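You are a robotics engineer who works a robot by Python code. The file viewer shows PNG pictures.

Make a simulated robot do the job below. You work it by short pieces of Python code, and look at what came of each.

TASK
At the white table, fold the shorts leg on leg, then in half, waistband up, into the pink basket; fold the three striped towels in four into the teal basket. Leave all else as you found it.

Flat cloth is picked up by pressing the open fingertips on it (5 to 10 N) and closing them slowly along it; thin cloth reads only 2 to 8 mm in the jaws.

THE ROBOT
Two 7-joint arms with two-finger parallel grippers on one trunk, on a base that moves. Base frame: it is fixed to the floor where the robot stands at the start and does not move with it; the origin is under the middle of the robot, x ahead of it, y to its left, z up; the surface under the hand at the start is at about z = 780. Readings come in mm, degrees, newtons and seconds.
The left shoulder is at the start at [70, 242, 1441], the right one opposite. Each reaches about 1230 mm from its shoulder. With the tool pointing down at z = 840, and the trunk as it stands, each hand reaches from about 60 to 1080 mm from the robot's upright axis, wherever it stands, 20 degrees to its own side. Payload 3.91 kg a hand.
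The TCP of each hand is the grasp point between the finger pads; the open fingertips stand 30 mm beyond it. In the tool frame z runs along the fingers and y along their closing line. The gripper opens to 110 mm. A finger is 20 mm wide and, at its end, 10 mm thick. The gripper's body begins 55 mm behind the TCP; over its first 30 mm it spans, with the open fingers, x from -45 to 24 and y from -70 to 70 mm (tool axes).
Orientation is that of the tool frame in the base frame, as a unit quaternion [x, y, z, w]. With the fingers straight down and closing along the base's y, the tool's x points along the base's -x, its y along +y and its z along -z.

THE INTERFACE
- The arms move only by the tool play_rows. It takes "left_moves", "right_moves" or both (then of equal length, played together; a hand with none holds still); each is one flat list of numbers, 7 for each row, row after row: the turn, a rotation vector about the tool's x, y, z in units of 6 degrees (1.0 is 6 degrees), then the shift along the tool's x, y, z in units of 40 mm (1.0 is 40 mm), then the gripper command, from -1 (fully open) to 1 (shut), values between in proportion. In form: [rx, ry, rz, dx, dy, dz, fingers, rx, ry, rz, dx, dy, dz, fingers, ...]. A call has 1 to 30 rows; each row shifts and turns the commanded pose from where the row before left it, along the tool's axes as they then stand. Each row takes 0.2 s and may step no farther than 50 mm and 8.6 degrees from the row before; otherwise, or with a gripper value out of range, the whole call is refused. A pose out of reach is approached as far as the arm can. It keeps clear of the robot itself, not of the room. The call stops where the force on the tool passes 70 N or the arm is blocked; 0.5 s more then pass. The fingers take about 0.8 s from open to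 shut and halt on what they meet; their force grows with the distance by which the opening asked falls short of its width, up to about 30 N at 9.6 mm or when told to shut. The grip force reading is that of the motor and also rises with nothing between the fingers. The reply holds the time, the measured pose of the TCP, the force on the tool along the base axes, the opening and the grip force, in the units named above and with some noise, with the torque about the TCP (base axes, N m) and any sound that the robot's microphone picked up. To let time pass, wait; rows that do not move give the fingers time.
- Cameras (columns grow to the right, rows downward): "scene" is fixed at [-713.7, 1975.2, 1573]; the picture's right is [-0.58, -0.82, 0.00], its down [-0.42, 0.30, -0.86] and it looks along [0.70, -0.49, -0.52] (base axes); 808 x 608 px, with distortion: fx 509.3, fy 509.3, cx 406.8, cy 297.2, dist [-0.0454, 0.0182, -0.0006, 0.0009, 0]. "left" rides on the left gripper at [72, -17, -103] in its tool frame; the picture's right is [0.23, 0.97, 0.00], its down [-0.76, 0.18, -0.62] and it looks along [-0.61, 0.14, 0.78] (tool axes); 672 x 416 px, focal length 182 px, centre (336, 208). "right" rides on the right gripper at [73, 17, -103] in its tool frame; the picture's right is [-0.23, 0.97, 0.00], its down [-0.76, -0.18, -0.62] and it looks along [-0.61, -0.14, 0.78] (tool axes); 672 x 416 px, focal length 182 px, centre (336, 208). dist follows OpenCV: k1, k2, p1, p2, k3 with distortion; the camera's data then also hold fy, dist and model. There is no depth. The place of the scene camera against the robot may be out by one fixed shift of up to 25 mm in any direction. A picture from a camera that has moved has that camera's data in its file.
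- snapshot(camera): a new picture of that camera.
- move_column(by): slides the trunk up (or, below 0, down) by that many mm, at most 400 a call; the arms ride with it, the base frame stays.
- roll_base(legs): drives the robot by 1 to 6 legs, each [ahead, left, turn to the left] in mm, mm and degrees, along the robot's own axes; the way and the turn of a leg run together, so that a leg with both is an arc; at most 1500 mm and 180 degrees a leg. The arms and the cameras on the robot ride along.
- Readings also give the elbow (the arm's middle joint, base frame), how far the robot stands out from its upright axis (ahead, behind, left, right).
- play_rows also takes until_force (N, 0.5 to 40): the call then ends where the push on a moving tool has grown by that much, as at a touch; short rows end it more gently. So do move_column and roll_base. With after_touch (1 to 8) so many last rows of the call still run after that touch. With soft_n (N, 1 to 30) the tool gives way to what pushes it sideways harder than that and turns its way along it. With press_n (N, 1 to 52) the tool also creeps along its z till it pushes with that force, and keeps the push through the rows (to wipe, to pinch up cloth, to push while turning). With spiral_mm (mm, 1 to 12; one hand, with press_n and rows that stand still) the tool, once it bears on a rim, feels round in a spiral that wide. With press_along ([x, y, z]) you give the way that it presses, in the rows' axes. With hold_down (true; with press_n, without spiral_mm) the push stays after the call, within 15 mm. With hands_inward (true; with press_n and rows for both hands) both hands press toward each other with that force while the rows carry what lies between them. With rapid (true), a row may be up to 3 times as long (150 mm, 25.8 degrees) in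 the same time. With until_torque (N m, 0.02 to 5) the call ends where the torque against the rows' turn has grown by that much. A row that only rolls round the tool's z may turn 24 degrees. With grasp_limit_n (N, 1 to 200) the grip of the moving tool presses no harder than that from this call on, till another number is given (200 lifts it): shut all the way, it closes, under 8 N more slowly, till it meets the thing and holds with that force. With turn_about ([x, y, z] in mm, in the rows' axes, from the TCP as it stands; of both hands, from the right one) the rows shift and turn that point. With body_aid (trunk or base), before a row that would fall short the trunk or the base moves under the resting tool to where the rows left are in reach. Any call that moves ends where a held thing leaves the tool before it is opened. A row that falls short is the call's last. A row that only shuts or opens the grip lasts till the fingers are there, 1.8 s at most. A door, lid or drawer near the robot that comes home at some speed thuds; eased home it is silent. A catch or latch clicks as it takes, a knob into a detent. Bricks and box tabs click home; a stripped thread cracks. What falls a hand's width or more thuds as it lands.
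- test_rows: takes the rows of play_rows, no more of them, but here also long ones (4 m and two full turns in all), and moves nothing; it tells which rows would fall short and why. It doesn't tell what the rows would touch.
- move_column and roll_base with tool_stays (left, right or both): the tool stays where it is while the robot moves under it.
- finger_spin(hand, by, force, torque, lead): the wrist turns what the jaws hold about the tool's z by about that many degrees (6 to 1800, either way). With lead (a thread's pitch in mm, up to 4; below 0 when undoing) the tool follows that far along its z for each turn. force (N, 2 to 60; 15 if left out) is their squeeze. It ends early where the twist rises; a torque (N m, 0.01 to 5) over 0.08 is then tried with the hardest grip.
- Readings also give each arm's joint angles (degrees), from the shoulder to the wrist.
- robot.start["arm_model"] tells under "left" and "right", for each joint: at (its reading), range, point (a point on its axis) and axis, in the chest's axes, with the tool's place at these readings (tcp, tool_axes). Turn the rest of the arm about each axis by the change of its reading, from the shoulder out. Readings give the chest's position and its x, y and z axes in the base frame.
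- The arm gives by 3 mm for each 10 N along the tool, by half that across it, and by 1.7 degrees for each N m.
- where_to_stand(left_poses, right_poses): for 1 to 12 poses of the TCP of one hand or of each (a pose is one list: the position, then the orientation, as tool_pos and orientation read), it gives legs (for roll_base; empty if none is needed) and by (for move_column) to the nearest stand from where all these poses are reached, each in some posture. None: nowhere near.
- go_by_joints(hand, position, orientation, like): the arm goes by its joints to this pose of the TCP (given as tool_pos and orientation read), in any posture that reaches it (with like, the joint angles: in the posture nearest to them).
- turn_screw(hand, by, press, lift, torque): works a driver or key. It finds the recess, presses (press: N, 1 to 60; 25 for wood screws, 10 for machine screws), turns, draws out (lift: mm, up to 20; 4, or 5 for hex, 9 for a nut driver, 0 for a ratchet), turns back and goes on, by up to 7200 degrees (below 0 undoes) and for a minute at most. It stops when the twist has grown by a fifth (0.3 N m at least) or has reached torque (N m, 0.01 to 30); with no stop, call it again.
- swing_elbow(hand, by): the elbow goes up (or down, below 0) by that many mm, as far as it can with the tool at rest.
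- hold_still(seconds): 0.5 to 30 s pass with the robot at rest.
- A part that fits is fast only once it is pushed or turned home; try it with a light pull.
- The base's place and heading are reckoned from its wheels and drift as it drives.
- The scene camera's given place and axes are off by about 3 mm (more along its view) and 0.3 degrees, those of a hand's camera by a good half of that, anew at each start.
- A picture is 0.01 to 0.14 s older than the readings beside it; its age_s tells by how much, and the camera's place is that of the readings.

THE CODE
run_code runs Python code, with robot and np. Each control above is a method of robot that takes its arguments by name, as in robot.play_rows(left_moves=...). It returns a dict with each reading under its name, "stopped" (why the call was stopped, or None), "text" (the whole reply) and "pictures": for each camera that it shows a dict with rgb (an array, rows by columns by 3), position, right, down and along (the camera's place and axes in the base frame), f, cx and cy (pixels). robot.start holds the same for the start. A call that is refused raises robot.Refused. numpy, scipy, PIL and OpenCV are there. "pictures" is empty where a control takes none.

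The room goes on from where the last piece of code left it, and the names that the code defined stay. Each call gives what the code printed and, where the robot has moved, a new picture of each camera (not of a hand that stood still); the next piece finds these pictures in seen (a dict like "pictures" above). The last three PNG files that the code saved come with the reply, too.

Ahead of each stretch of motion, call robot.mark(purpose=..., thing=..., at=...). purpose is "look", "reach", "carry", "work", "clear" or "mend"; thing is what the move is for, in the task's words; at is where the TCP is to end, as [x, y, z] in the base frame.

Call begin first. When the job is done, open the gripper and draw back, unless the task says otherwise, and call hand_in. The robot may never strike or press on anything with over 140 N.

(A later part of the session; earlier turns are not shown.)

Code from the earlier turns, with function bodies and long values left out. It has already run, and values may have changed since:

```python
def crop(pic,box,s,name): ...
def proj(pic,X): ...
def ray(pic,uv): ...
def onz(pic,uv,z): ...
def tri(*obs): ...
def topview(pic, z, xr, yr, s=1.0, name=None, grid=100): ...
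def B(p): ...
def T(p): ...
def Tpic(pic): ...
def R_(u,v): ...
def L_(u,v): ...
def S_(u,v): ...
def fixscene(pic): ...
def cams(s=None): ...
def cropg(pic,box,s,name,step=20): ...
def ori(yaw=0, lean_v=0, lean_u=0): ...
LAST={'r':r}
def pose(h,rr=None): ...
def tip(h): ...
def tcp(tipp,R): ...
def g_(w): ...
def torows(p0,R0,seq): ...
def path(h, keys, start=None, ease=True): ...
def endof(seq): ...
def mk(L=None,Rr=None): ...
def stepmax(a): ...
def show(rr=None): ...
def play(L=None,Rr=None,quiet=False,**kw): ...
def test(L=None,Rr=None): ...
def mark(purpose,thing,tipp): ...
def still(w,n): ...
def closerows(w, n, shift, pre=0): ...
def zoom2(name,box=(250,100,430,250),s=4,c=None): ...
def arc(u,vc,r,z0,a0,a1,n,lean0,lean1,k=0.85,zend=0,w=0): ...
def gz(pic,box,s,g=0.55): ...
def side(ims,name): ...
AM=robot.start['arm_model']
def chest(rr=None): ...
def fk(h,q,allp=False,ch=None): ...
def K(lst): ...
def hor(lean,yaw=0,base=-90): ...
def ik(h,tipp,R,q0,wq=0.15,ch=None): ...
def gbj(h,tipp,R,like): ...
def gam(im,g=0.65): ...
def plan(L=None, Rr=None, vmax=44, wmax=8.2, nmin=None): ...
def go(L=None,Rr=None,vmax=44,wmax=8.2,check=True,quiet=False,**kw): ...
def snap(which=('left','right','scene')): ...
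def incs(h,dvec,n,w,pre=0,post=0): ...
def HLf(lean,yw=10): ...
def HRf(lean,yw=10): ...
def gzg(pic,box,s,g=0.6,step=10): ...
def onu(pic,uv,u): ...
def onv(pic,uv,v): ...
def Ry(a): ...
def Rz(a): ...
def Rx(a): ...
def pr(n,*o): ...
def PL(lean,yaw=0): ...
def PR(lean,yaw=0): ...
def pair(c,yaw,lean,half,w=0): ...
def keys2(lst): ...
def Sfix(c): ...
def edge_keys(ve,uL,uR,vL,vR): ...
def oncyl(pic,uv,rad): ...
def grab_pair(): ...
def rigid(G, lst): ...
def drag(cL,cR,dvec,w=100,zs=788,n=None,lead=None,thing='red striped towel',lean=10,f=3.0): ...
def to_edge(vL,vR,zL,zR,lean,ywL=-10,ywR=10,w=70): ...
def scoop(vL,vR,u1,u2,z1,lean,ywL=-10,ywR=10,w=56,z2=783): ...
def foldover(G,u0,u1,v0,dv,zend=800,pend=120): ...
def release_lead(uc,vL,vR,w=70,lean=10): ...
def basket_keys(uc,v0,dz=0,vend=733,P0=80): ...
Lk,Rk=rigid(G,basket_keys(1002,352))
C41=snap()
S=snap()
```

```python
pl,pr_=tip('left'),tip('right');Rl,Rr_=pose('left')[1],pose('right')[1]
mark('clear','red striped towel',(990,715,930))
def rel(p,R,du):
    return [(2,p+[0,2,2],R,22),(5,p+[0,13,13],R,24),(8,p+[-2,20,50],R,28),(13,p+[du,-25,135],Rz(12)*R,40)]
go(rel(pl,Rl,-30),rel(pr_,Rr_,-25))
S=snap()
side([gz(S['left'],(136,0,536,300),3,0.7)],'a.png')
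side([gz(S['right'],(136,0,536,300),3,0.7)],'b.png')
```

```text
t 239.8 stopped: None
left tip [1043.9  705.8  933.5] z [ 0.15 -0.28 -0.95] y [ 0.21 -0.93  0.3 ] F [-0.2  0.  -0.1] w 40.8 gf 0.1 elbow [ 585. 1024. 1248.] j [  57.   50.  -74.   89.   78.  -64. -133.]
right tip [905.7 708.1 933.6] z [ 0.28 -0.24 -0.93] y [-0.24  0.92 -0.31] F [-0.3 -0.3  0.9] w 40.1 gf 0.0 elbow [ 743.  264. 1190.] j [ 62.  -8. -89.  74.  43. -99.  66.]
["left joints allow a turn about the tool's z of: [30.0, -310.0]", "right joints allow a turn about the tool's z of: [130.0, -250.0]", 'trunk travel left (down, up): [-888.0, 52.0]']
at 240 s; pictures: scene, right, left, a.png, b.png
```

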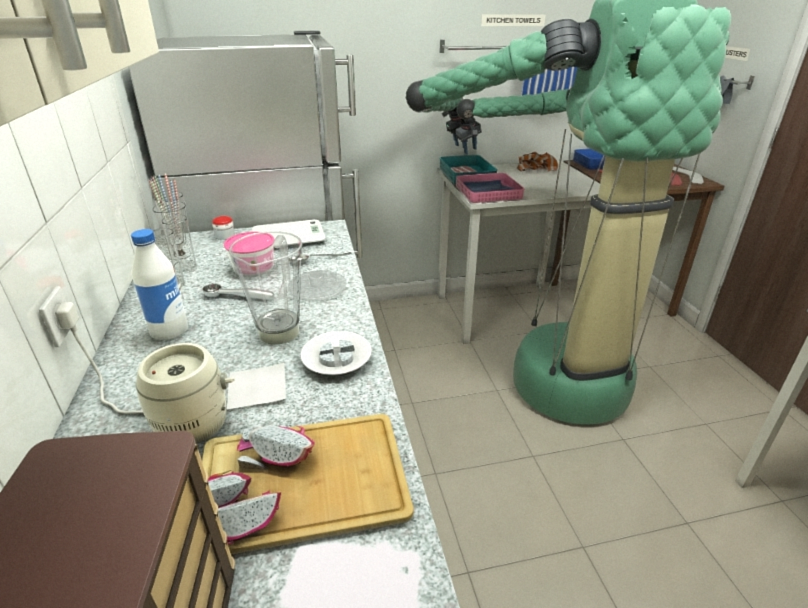

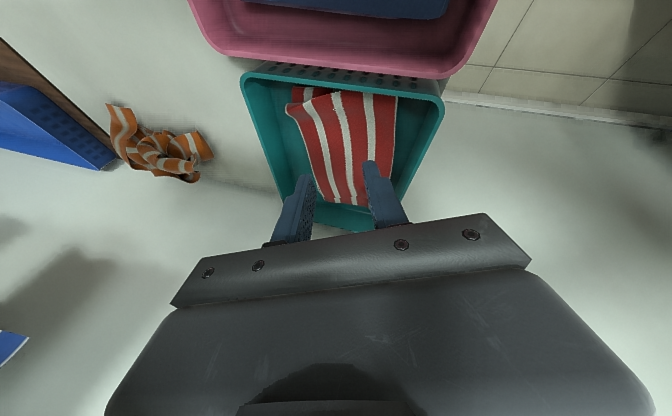

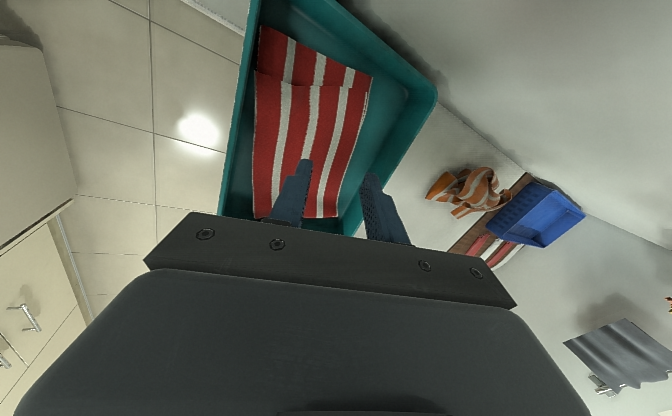

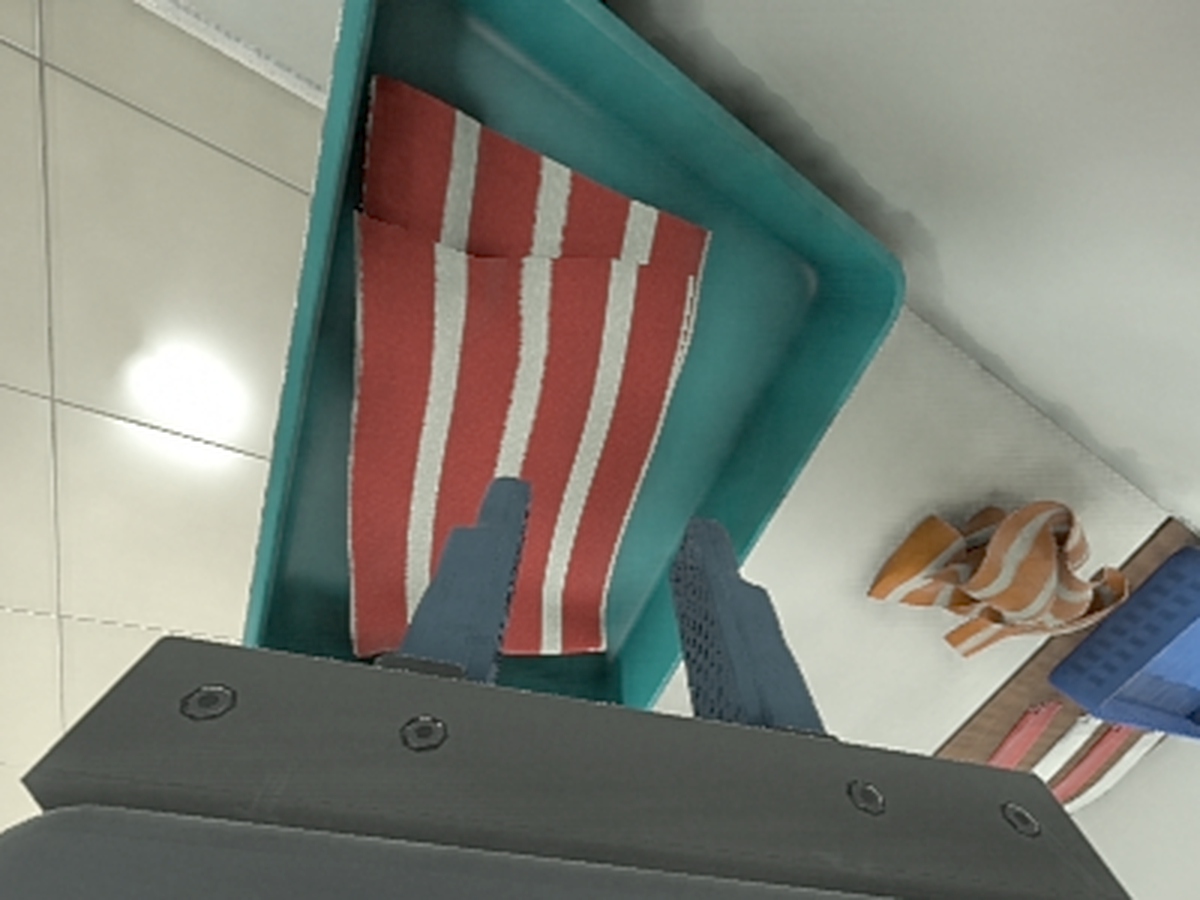

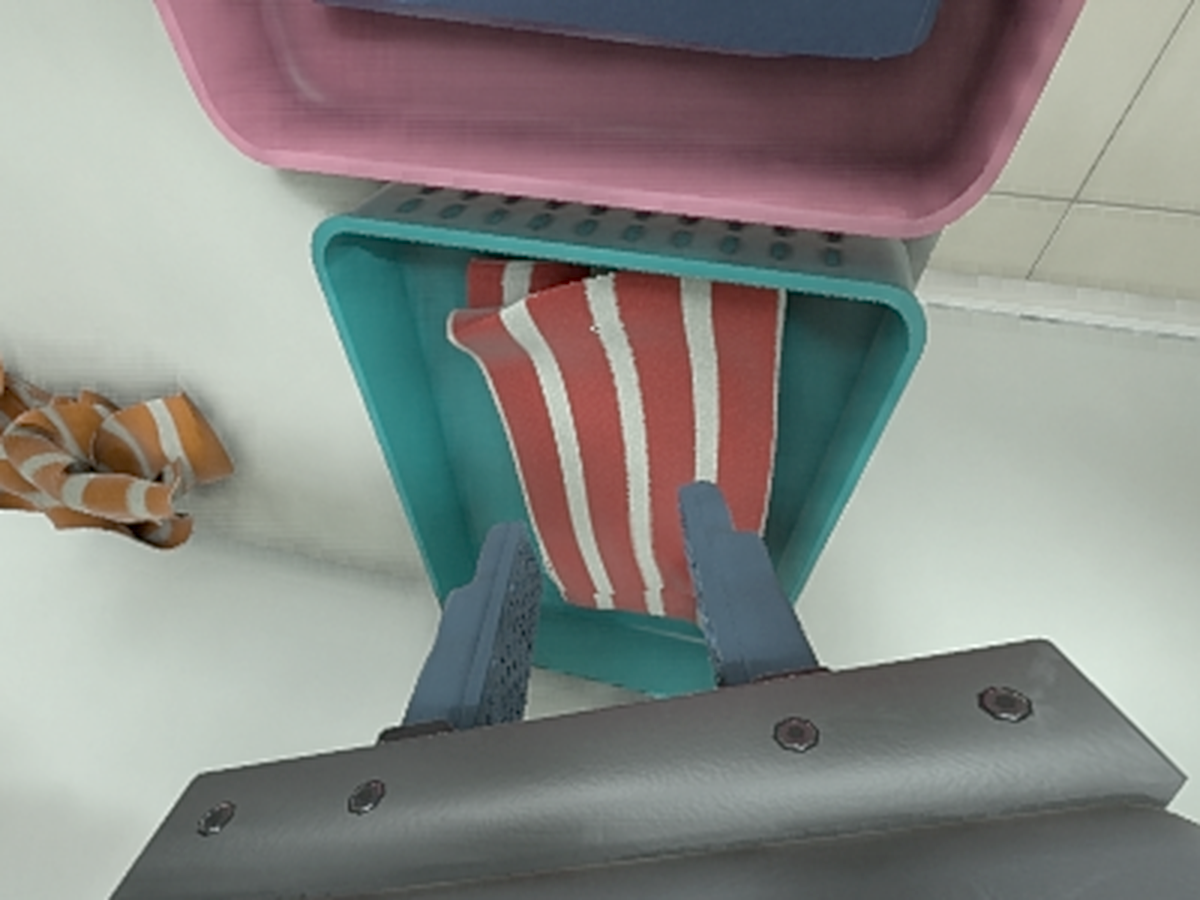

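```python
f=lambda x,y:(136+x/3,y/3)
pr('top near corner',(S['left'],f(605,652)),(S['right'],f(450,320)))
pr('far -v corner',(S['left'],f(710,232)),(S['right'],f(568,600)))
side([topview(S['left'],787,(860,1180),(560,800),2.5,grid=50),topview(S['right'],787,(860,1180),(560,800),2.5,grid=50)],'a.png')
side([gz(S['right'],(270,70,350,150),10,0.7),gz(S['left'],(290,170,370,250),10,0.7)],'b.png')
side([gz(S['scene'],(430,140,540,210),10,0.8)],'c.png')
```

```text
top near corner [922.3 601.5 809.1] 3.2
far -v corner [1141.7  645.7  786.9] 2.3
at 240 s; pictures: a.png, b.png, c.png
```

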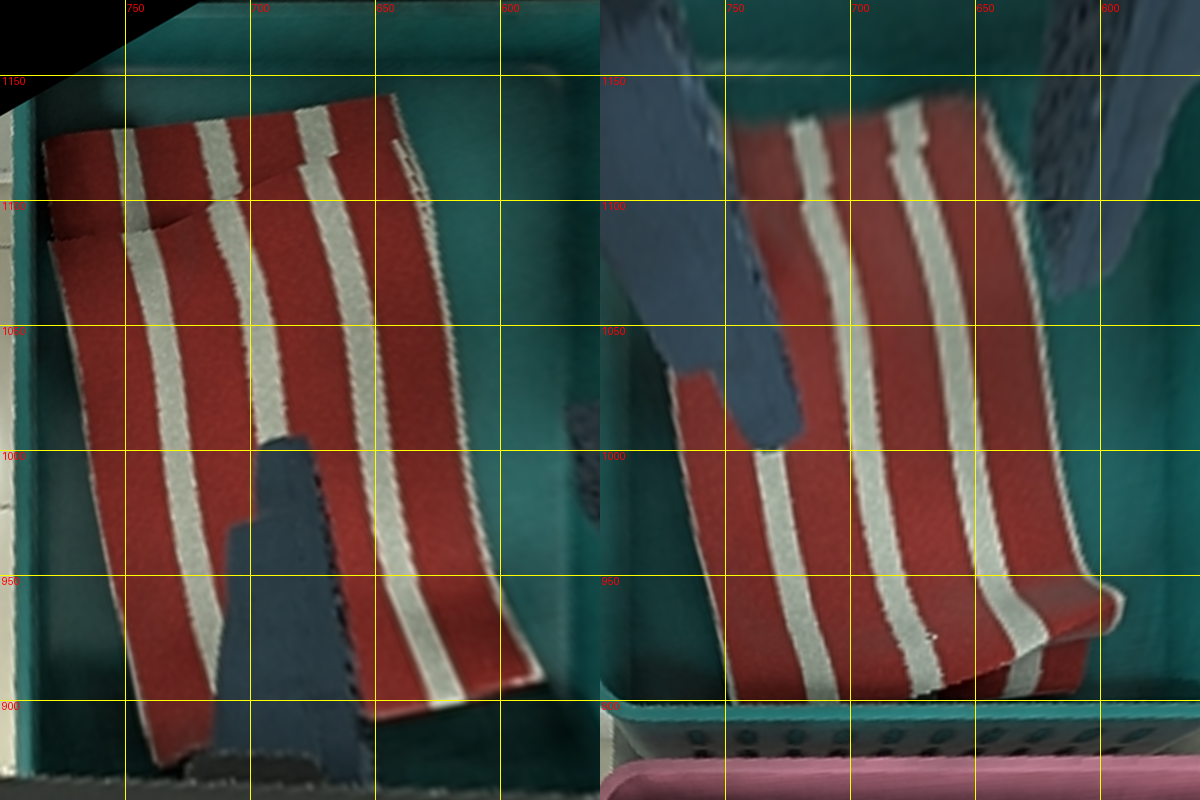

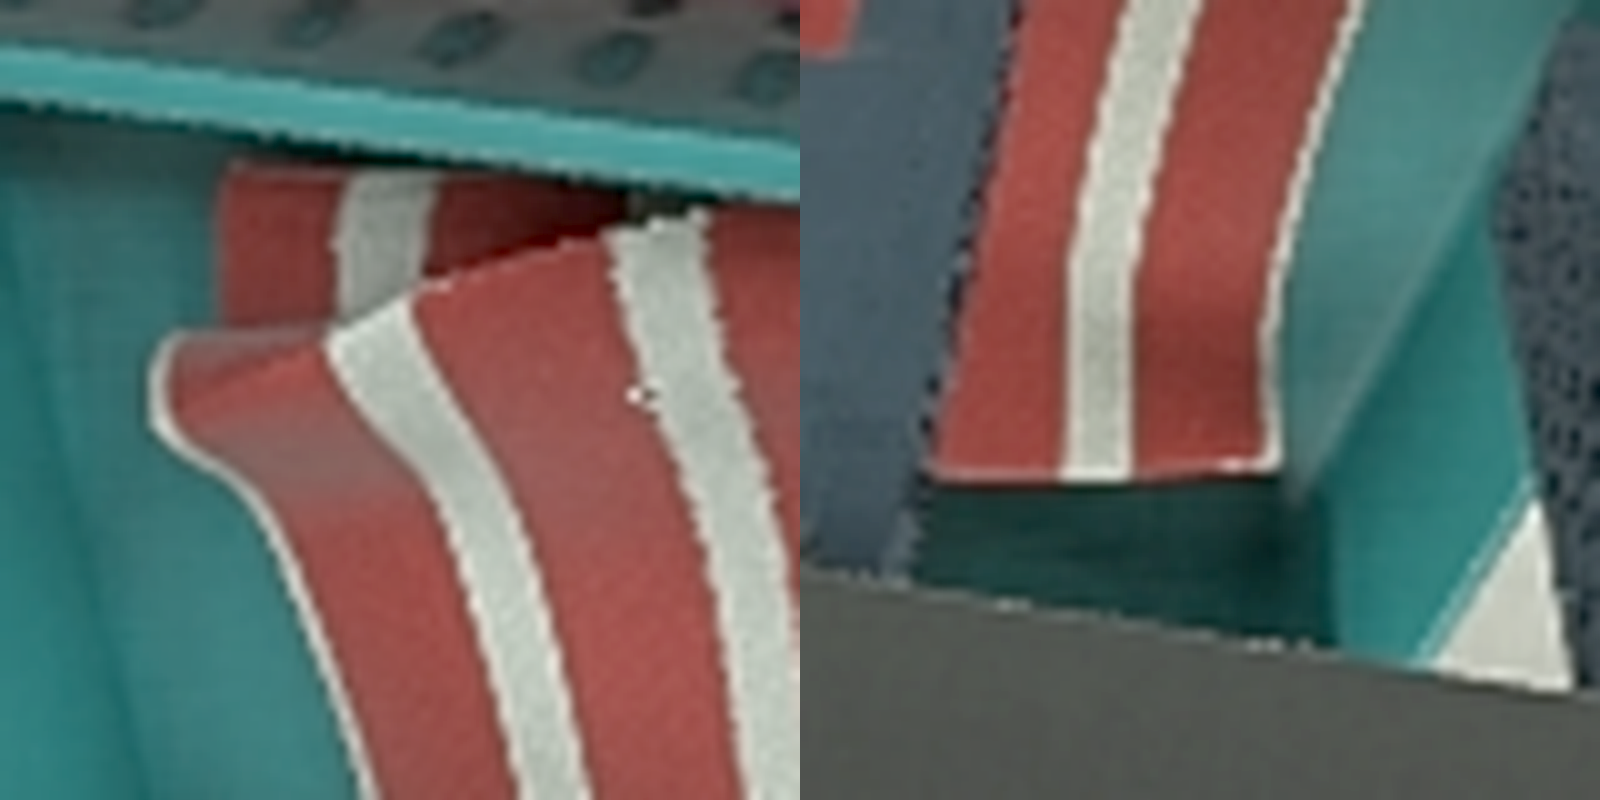

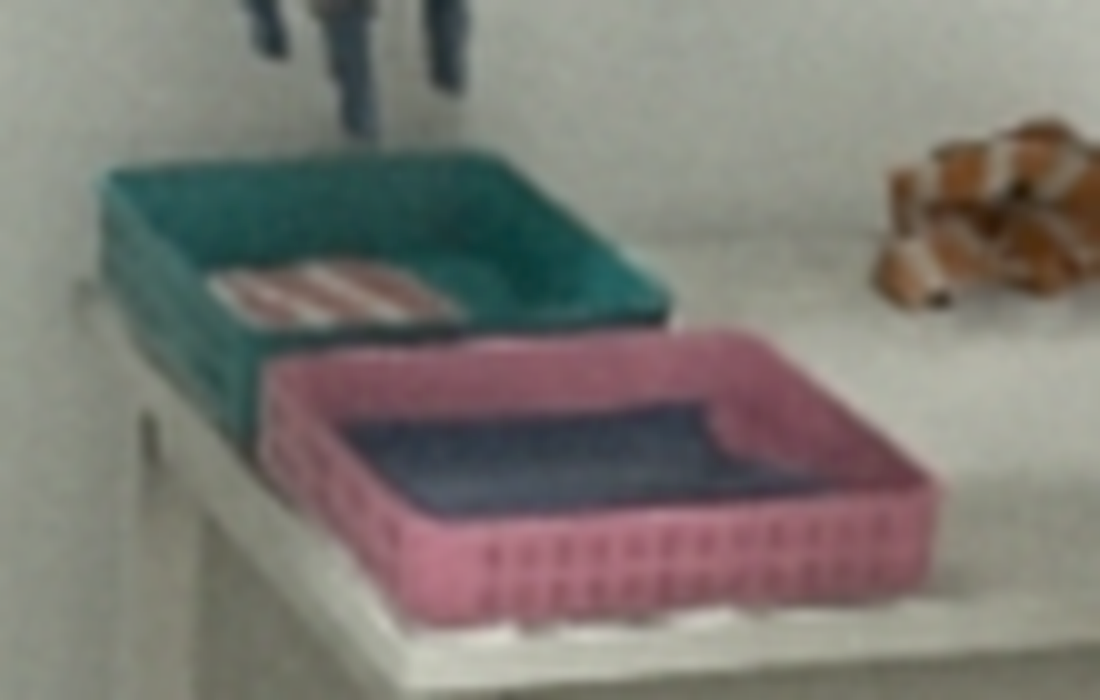

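```python
mark('reach','blue striped towel',(1000,276,1100))
Lk,Rk=keys2([(6,(930,610,985),-55,35,85,50),(13,(890,450,1030),-22,75,105,60),(20,(940,310,1075),-3,118,115,60),(25,(1000,276,1100),0,135,115,60)])
go(Lk,Rk)
S=snap()
side([gz(S['left'],(0,0,672,416),2,0.8)],'a.png')
side([gz(S['right'],(0,0,672,416),2,0.8)],'b.png')
```

```text
NOT RUN: right hand would fall short: row 15, 16, 17, 18, 19, 20, 21, 22, 23, 24 (row 15: joint 3, 6 at its end (1 is at the shoulder); short by 27.0 mm and 6.0 degrees; another posture of the arm reaches the last pose; with body_aid the robot looks for a place from which the rows are in reach)
Traceback (most recent call last):
  File "code76", line 4, in <module>
    go(Lk,Rk)
    ~~^^^^^^^
  File "code25", line 21, in go
    if 'every row is in reach' not in t: print('NOT RUN:',t);raise RuntimeError(t)
                                                             ^^^^^^^^^^^^^^^^^^^^^
RuntimeError: right hand would fall short: row 15, 16, 17, 18, 19, 20, 21, 22, 23, 24 (row 15: joint 3, 6 at its end (1 is at the shoulder); short by 27.0 mm and 6.0 degrees; another posture of the arm reaches the last pose; with body_aid the robot looks for a place from which the rows are in reach)
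at 240 s; pictures: scene
```

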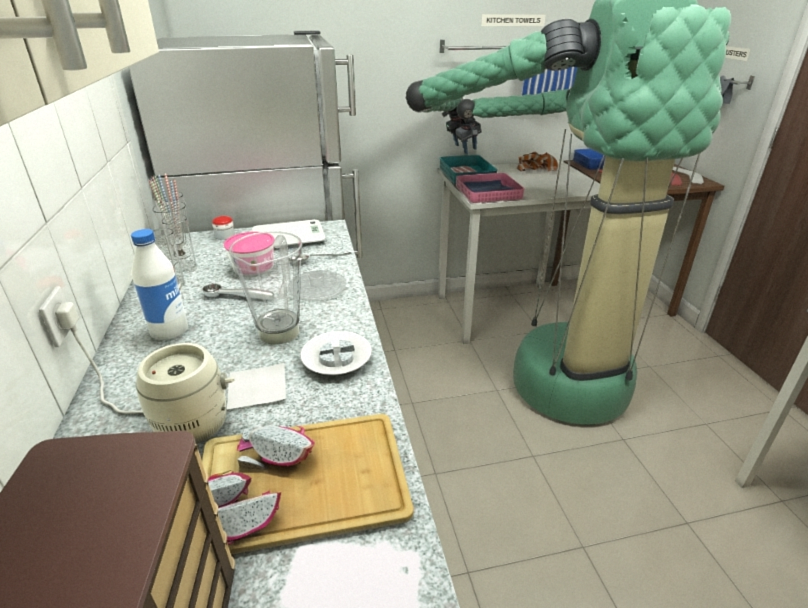

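```python
for h in ('left','right'): print(h,AM[h]['range'])
rng=np.random.default_rng(0)
def sols(h,tp,R,n=60):
    m=AM[h];lo=np.array([x[0] for x in m['range']]);hi=np.array([x[1] for x in m['range']]);out=[]
    for i in range(n):
        q,e=ik(h,tp,R,rng.uniform(lo,hi),wq=0.002)
        if e<2 and all(np.abs(q-o).max()>25 for o in out): out.append(q)
    return out
for q in sols('right',np.array([1048,160,1153.]),PR(135)):
    P_,R_,pts,ax=fk('right',q,True);print(q.round(),'elbow',pts[3].round())
def track(h,A,q=None):
    q=np.array(LAST['r'][h+'_joint angles']) if q is None else q
    for i,(p,R,w) in enumerate(A):
        q,e=ik(h,p+R.apply([0,0,30]),R,q,wq=0.05)
        if i%2==0 or i==len(A)-1: print(i,q.round(),round(e,1),fk(h,q,True)[2][3].round())
    return q
La,Ra=plan(Lk,Rk);print(len(La));track('right',Ra)
```

```text
left [[-66.0, 170.0], [-23.0, 147.0], [-147.0, 147.0], [2.0, 144.0], [-164.0, 164.0], [-115.0, 115.0], [-172.0, 172.0]]
right [[-66.0, 170.0], [-23.0, 147.0], [-147.0, 147.0], [2.0, 144.0], [-164.0, 164.0], [-115.0, 115.0], [-172.0, 172.0]]
[  87.   33. -141.   95.  126.  114. -129.] elbow [ 752. -112. 1394.]
[  10.   12.  -13.   95.   33.   35. -115.] elbow [411.  43. 928.]
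[ 13. -22.  24.  95. -50.  42. -54.] elbow [427. 340. 957.]
[  9.  -2.   2.  95.  -5.  31. -87.] elbow [399. 171. 915.]
[ 38.  43. -67.  95. -93. -73.  39.] elbow [ 557. -189. 1124.]
[  11.   15.  -16.   95. -141.  -37.   60.] elbow [417.  17. 936.]
[ 13. -22.  24.  95. 130. -42. 125.] elbow [427. 340. 957.]
[  88.   32. -141.   95.  -53. -114.   51.] elbow [ 753. -110. 1395.]
[  24.   36.  -45.   95.   74.   59. -139.] elbow [ 494. -141. 1040.]
[  62.   45. -101.   95.  -78.  -91.   40.] elbow [ 645. -198. 1244.]
[  9.  -7.   7.  95. 163. -32. 102.] elbow [401. 213. 919.]
25
0 [ 62.  -8. -89.  73.  43. -99.  64.] 0.0 [ 745.  267. 1190.]
2 [  62.   -4.  -89.   80.   43. -106.   60.] 0.0 [ 752.  234. 1188.]
4 [  63.    1.  -90.   89.   42. -114.   54.] 0.0 [ 760.  187. 1193.]
6 [  70.    5. -101.   97.   45. -114.   55.] 0.0 [ 789.  151. 1255.]
8 [  78.    8. -112.  106.   39. -114.   56.] 0.0 [ 806.  119. 1313.]
10 [  85.   10. -124.  114.   32. -114.   58.] 0.0 [ 816.  101. 1372.]
12 [  93.    7. -139.  120.   26. -114.   63.] 0.0 [ 822.  119. 1440.]
14 [  94.   12. -146.  122.   11. -114.   63.] 17.3 [ 817.   71. 1452.]
16 [  70.   37. -121.  119.  -38. -111.   28.] 0.0 [ 704. -141. 1271.]
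18 [  70.   41. -123.  113.  -53. -106.   31.] 0.0 [ 683. -175. 1281.]
20 [  71.   42. -123.  107.  -62. -105.   35.] 0.0 [ 678. -183. 1286.]
22 [  71.   41. -123.  100.  -68. -106.   40.] 0.0 [ 684. -176. 1287.]
24 [  71.   40. -123.   96.  -71. -107.   43.] 0.0 [ 689. -170. 1286.]
at 240 s; pictures: none, as the robot has not moved
```

```python
def tst(Lk,Rk):
    La,Ra=plan(Lk,Rk);n=len(La or Ra);k=int(np.ceil(n/30));idx=list(range(n-1,-1,-k))[::-1]
    print(n,robot.test_rows(**mk(La and [La[i] for i in idx],Ra and [Ra[i] for i in idx]))['text']);return La,Ra
Lk,Rk=keys2([(6,(920,580,985),-48,15,90,50),(13,(850,370,1010),-8,28,108,60),(20,(895,285,1050),0,82,115,60),(27,(1000,276,1100),0,135,115,60)])
La,Ra=tst(Lk,Rk);track('right',Ra);track('left',La)
```

```text
34 every row is in reach
0 [ 62.  -7. -89.  73.  44. -98.  65.] 0.0 [ 746.  265. 1190.]
2 [ 62.  -2. -88.  81.  46. -99.  60.] 0.0 [ 755.  217. 1190.]
4 [  63.    5.  -88.   91.   49. -101.   54.] 0.0 [ 762.  148. 1194.]
6 [  63.   12.  -87.  100.   52. -102.   46.] 0.0 [ 761.   81. 1202.]
8 [  63.   19.  -87.  107.   50. -101.   38.] 0.0 [ 750.   20. 1206.]
10 [  62.   26.  -88.  114.   45. -100.   29.] 0.0 [ 729.  -50. 1214.]
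12 [ 62.  35. -88. 121.  41. -96.  19.] 0.0 [ 697. -121. 1227.]
14 [ 62.  42. -89. 125.  37. -91.   9.] 0.0 [ 660. -181. 1244.]
16 [ 61.  48. -89. 129.  29. -86.   3.] 0.0 [ 627. -221. 1255.]
18 [ 59.  52. -91. 132.  14. -83.   4.] 0.0 [ 596. -248. 1256.]
20 [ 57.  55. -93. 132.  -2. -80.   6.] 0.0 [ 569. -269. 1257.]
22 [ 55.  57. -95. 130. -18. -77.  10.] 0.0 [ 551. -280. 1256.]
24 [ 53.  58. -96. 127. -34. -75.  15.] 0.0 [ 543. -282. 1250.]
26 [ 52.  56. -97. 121. -50. -78.  22.] 0.0 [ 550. -271. 1236.]
28 [ 52.  52. -97. 112. -65. -82.  29.] 0.0 [ 568. -251. 1219.]
30 [ 52.  48. -97. 103. -77. -87.  35.] 0.0 [ 590. -225. 1205.]
32 [ 53.  46. -96.  97. -83. -91.  39.] 0.0 [ 607. -205. 1197.]
33 [ 53.  45. -96.  96. -84. -92.  39.] 0.0 [ 609. -202. 1196.]
0 [  57.   49.  -74.   87.   78.  -64. -132.] 0.0 [ 593. 1024. 1241.]
2 [  58.   49.  -73.   90.   75.  -65. -123.] 0.0 [ 590. 1027. 1243.]
4 [  58.   50.  -73.   95.   72.  -68. -108.] 0.0 [ 588. 1030. 1246.]
6 [ 58.  50. -73. 100.  69. -70. -93.] 0.0 [ 590. 1029. 1247.]
8 [ 57.  50. -74. 105.  63. -70. -78.] 0.0 [ 585. 1031. 1243.]
10 [ 56.  49. -75. 112.  55. -71. -61.] 0.0 [ 583. 1028. 1234.]
12 [ 55.  47. -76. 118.  46. -75. -44.] 0.0 [ 590. 1013. 1217.]
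14 [ 54.  44. -77. 122.  38. -80. -29.] 0.0 [ 604.  988. 1198.]
16 [ 53.  41. -78. 124.  29. -84. -19.] 0.0 [ 614.  965. 1181.]
18 [ 50.  39. -80. 125.  13. -84. -14.] 0.0 [ 613.  949. 1159.]
20 [ 48.  36. -83. 125.  -3. -85. -10.] 0.0 [ 612.  929. 1137.]
22 [ 46.  34. -85. 123. -19. -85.  -6.] 0.0 [ 609.  911. 1118.]
24 [ 45.  32. -86. 120. -34. -85.  -2.] 0.0 [ 605.  896. 1102.]
26 [ 44.  31. -87. 114. -50. -83.   3.] 0.0 [ 603.  887. 1093.]
28 [ 44.  29. -87. 106. -66. -81.  11.] 0.0 [ 610.  870. 1088.]
30 [ 45.  26. -87.  97. -80. -83.  19.] 0.0 [ 624.  846. 1087.]
32 [ 46.  24. -86.  90. -88. -85.  25.] 0.0 [ 636.  827. 1088.]
33 [ 46.  24. -86.  89. -89. -85.  26.] 0.0 [ 638.  824. 1088.]
at 240 s; pictures: scene
```

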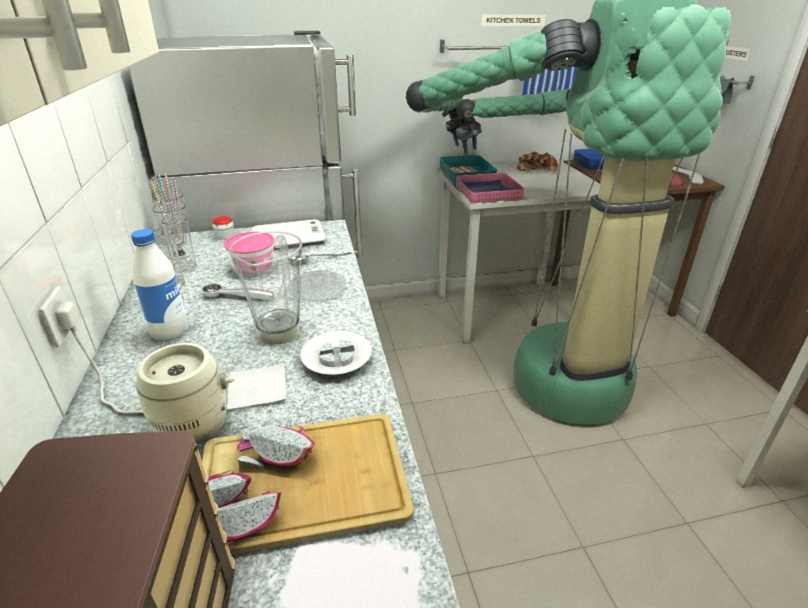

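```python
mark('reach','blue striped towel',(1000,276,1100))
go(Lk,Rk)
S=snap()
side([gz(S['left'],(0,0,672,416),2,0.8)],'a.png')
side([gz(S['right'],(0,0,672,416),2,0.8)],'b.png')
```

```text
t 248.4 stopped: None
left tip [ 998.8  390.2 1100.6] z [ 0.71 -0.01  0.71] y [-0.71 -0.01  0.71] F [-1.8  0.6  0.2] w 60.9 gf 0.0 elbow [ 644.  828. 1106.] j [ 48.  25. -89.  91. -88. -87.  25.]
right tip [ 999.7  160.7 1100.5] z [0.71 0.   0.71] y [ 0.71  0.01 -0.71] F [ 0.  -0.3  0.8] w 59.2 gf 0.1 elbow [ 651. -199. 1246.] j [  64.   44. -111.   98.  -78. -100.   39.]
["left joints allow a turn about the tool's z of: [200.0, -140.0]", "right joints allow a turn about the tool's z of: [130.0, -210.0]", 'trunk travel left (down, up): [-888.0, 52.0]']
at 248 s; pictures: scene, right, left, a.png, b.png
```

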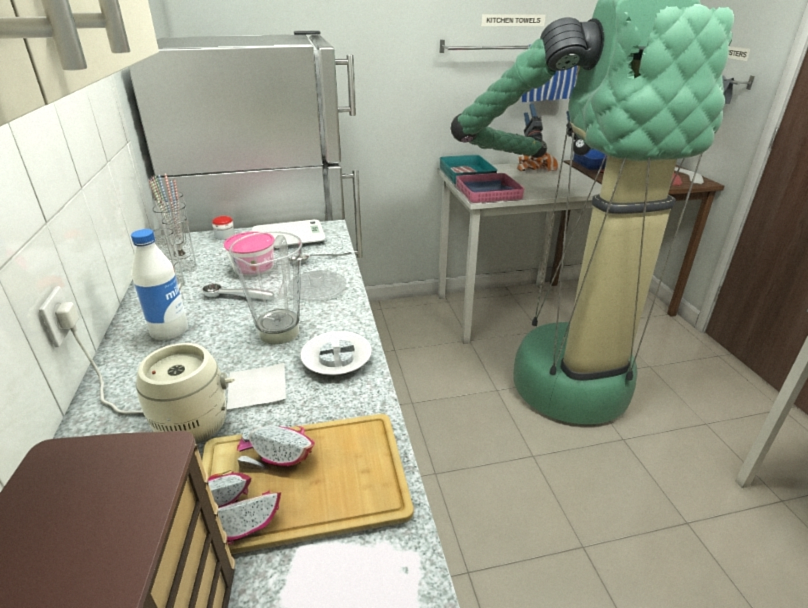

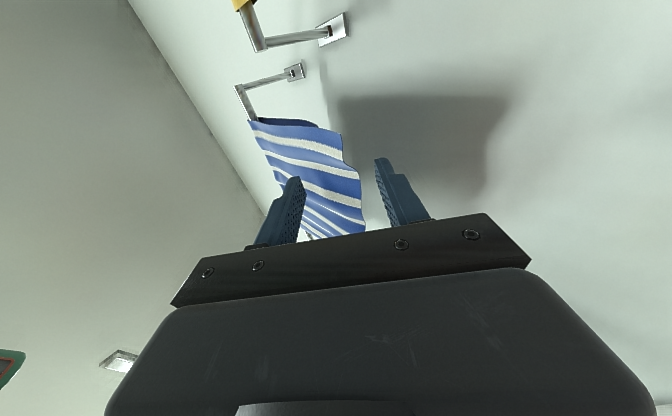

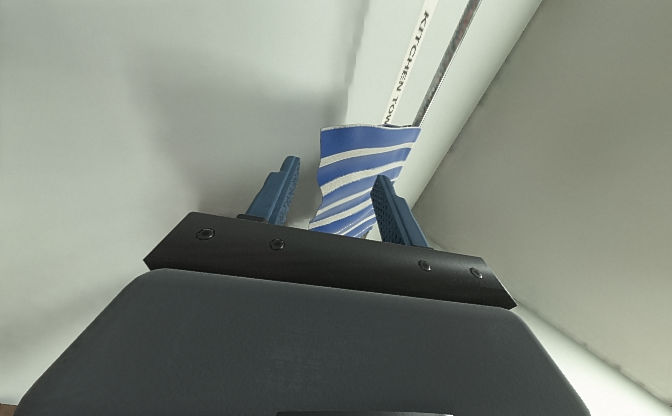

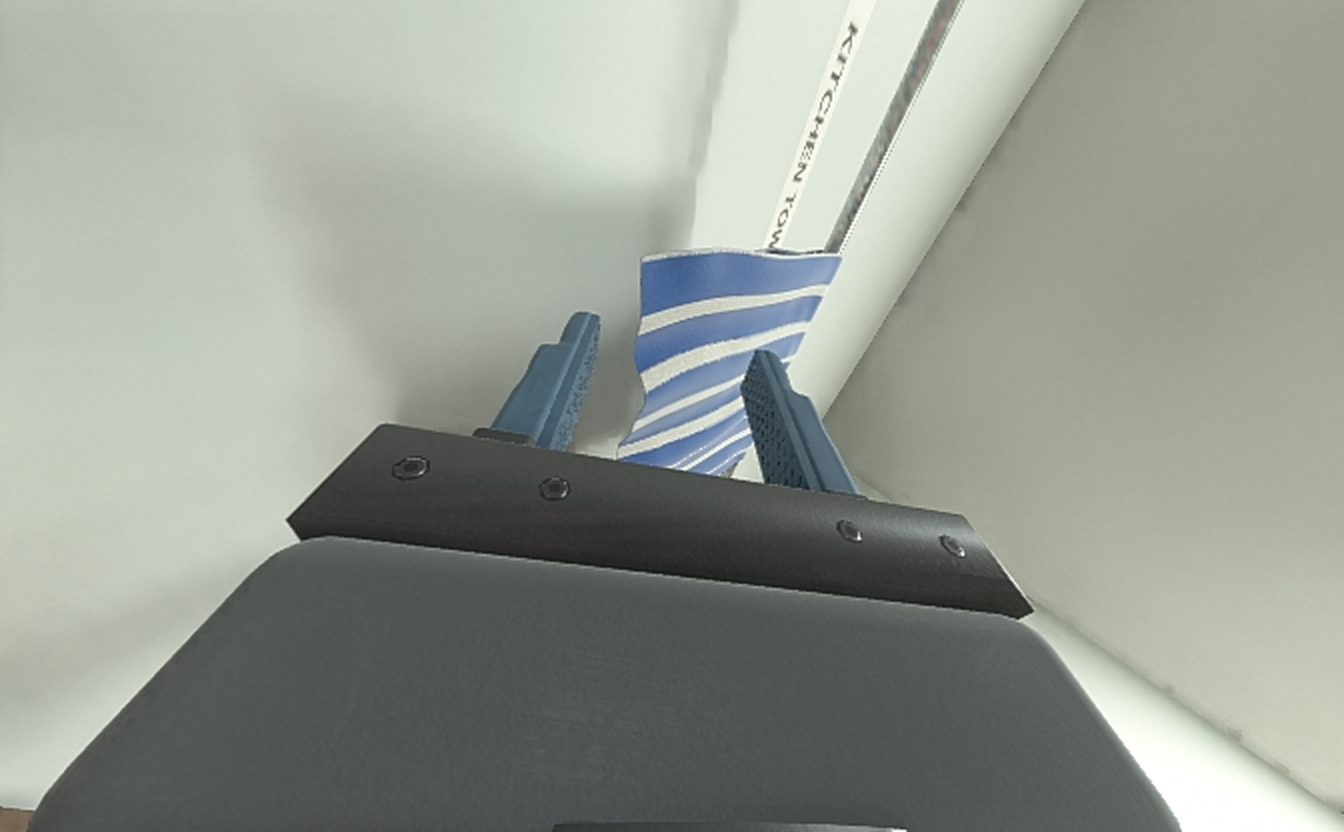

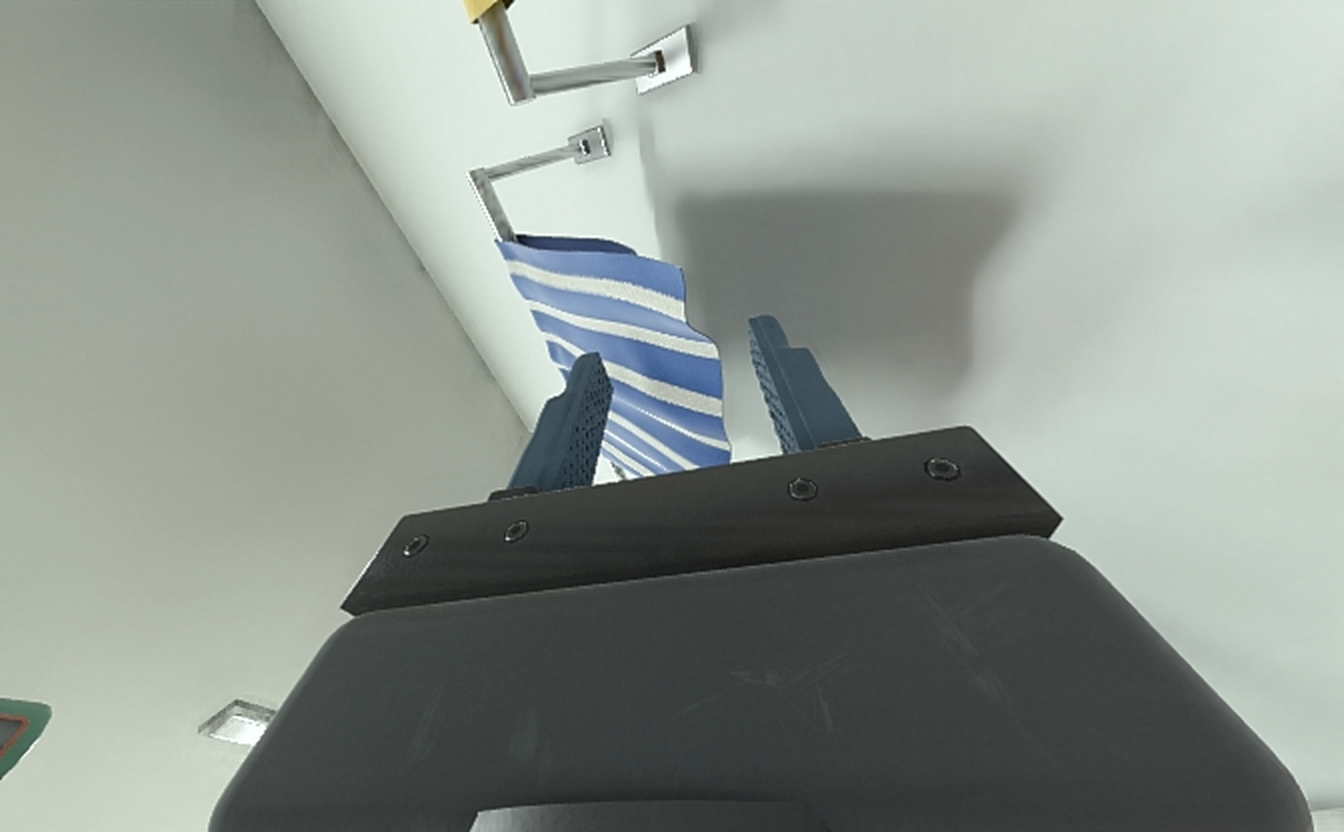

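```python
cR=np.array([1041,144,1134.]);cL=np.array([1046,408,1123.])
print(proj(S['left'],cL),proj(S['right'],cR),proj(S['scene'],cL),proj(S['scene'],cR))
side([gzg(S['left'],(300,110,380,190),10,0.8),gzg(S['right'],(300,110,380,190),10,0.8)],'a.png')
side([gzg(S['scene'],(510,60,590,120),14,0.8)],'b.png')
SB=S
```

```text
[321.35559911 132.14062809] [336.84703395 136.78885535] [523.08570783 102.09728417] [572.26241226  98.15324265]
at 248 s; pictures: a.png, b.png
```

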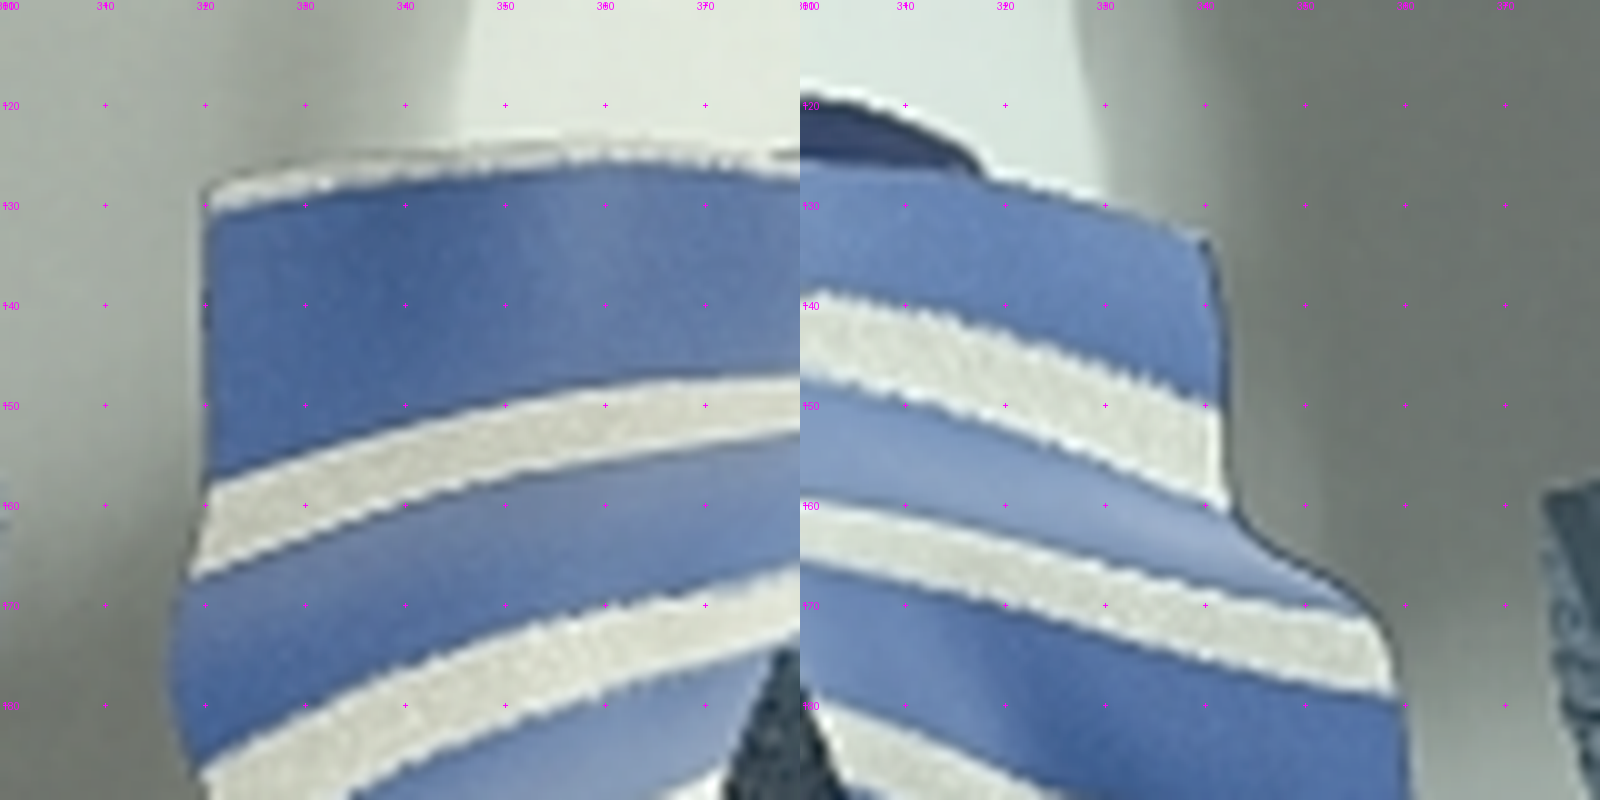

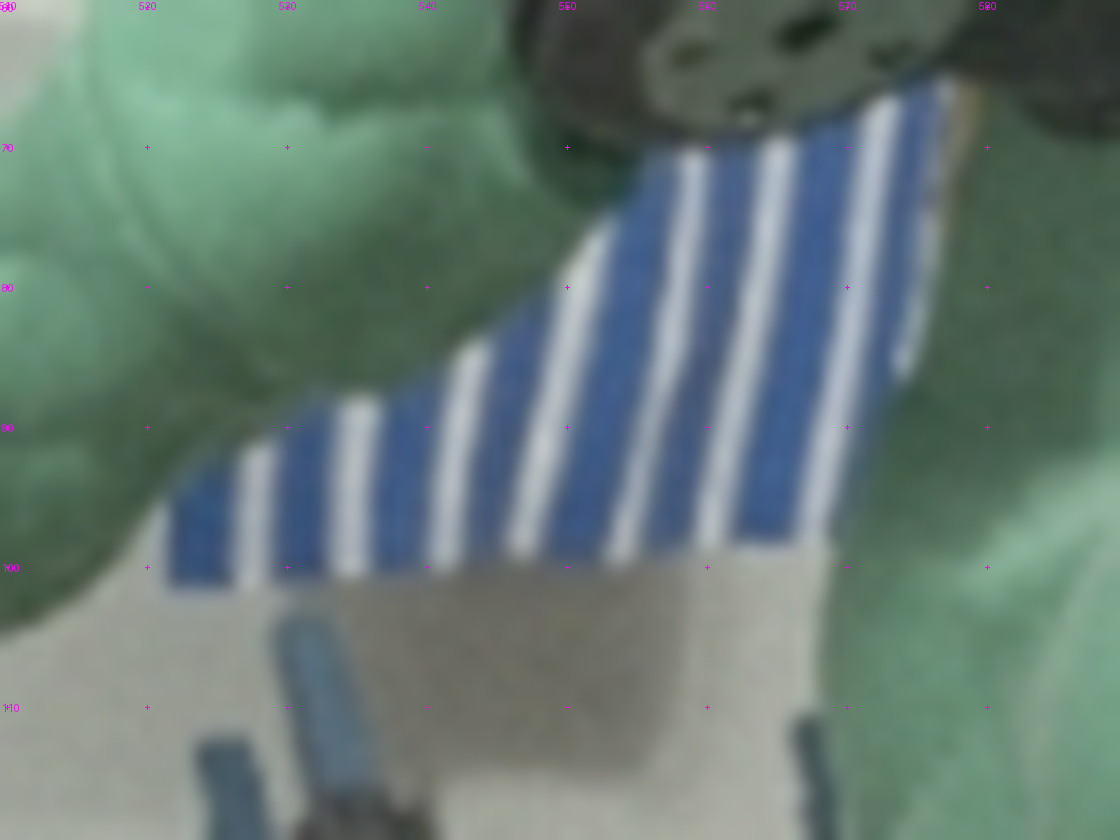

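```python
a=pr('Lcorner',(S['left'],(320,128)),(S['scene'],(520.7,101.5)))
b=pr('Lstripe',(S['left'],(319.6,162.3)),(S['scene'],(527.3,101.3)))
c=pr('Rstripe',(S['right'],(342,155.5)),(S['scene'],(567.5,98.4)))
d=pr('Rstripe2',(S['right'],(358,175.5)),(S['scene'],(560.2,98.7)))
for z in (1126,1130,1134,1138): print(z,onz(S['right'],(340.5,133),z).round(1),onz(S['left'],(320,128),z-8).round(1))
# fingertip check in the scene picture
for h in ('left','right'):
    p,R=pose(h)
    for s in (-35,35): print(h,proj(S['scene'],p+R.apply([0,s,30])).round(1))
```

```text
Lcorner [1052.5  413.7 1124.7] 4.4
Lstripe [1044.6  381.5 1125. ] 4.4
Rstripe [1044.   166.8 1134.1] 1.6
Rstripe2 [1059.1  199.3 1131.1] 1.2
1126 [1039.6  139.4 1126. ] [1043.6  413.  1118. ]
1130 [1043.2  141.  1130. ] [1047.7  411.3 1122. ]
1134 [1046.9  142.5 1134. ] [1051.9  409.7 1126. ]
1138 [1050.5  144.1 1138. ] [1056.   408.1 1130. ]
left [527.2 112.7]
left [532.8 104.2]
right [575.6 102.5]
right [569.  110.9]
at 248 s; pictures: none, as the robot has not moved
```

```python
tL=np.array([1054,394,1142.]);tR=np.array([1051.5,159,1151.])
mark('reach','blue striped towel',(tL+tR)/2)
Lk=[(5,tL,PL(135),56),(8,tL,PL(135),20),(10,tL,PL(135),0),(13,tL,PL(135),0)]
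Rk=[(5,tR,PR(135),56),(8,tR,PR(135),20),(10,tR,PR(135),0),(13,tR,PR(135),0)]
go(Lk,Rk)
S=snap()
side([gz(S['left'],(256,90,416,250),5,0.8),gz(S['right'],(256,90,416,250),5,0.8)],'a.png')
```

```text
t 262.6 stopped: None
left tip [1054.2  395.1 1141.8] z [0.71 0.   0.71] y [-0.71  0.    0.71] F [-1.6  0.2  0. ] w 2.0 gf 9.4 elbow [ 667.  823. 1130.] j [ 52.  24. -87.  88. -85. -84.  27.]
right tip [1051.3  159.7 1151.1] z [ 0.71 -0.    0.71] y [ 0.71 -0.   -0.71] F [ 0.  -0.5  0.5] w 2.0 gf 5.0 elbow [ 665. -198. 1272.] j [  67.   44. -109.   96.  -74.  -96.   40.]
["left joints allow a turn about the tool's z of: [200.0, -140.0]", "right joints allow a turn about the tool's z of: [130.0, -220.0]", 'trunk travel left (down, up): [-888.0, 52.0]']
at 263 s; pictures: scene, right, left, a.png
```

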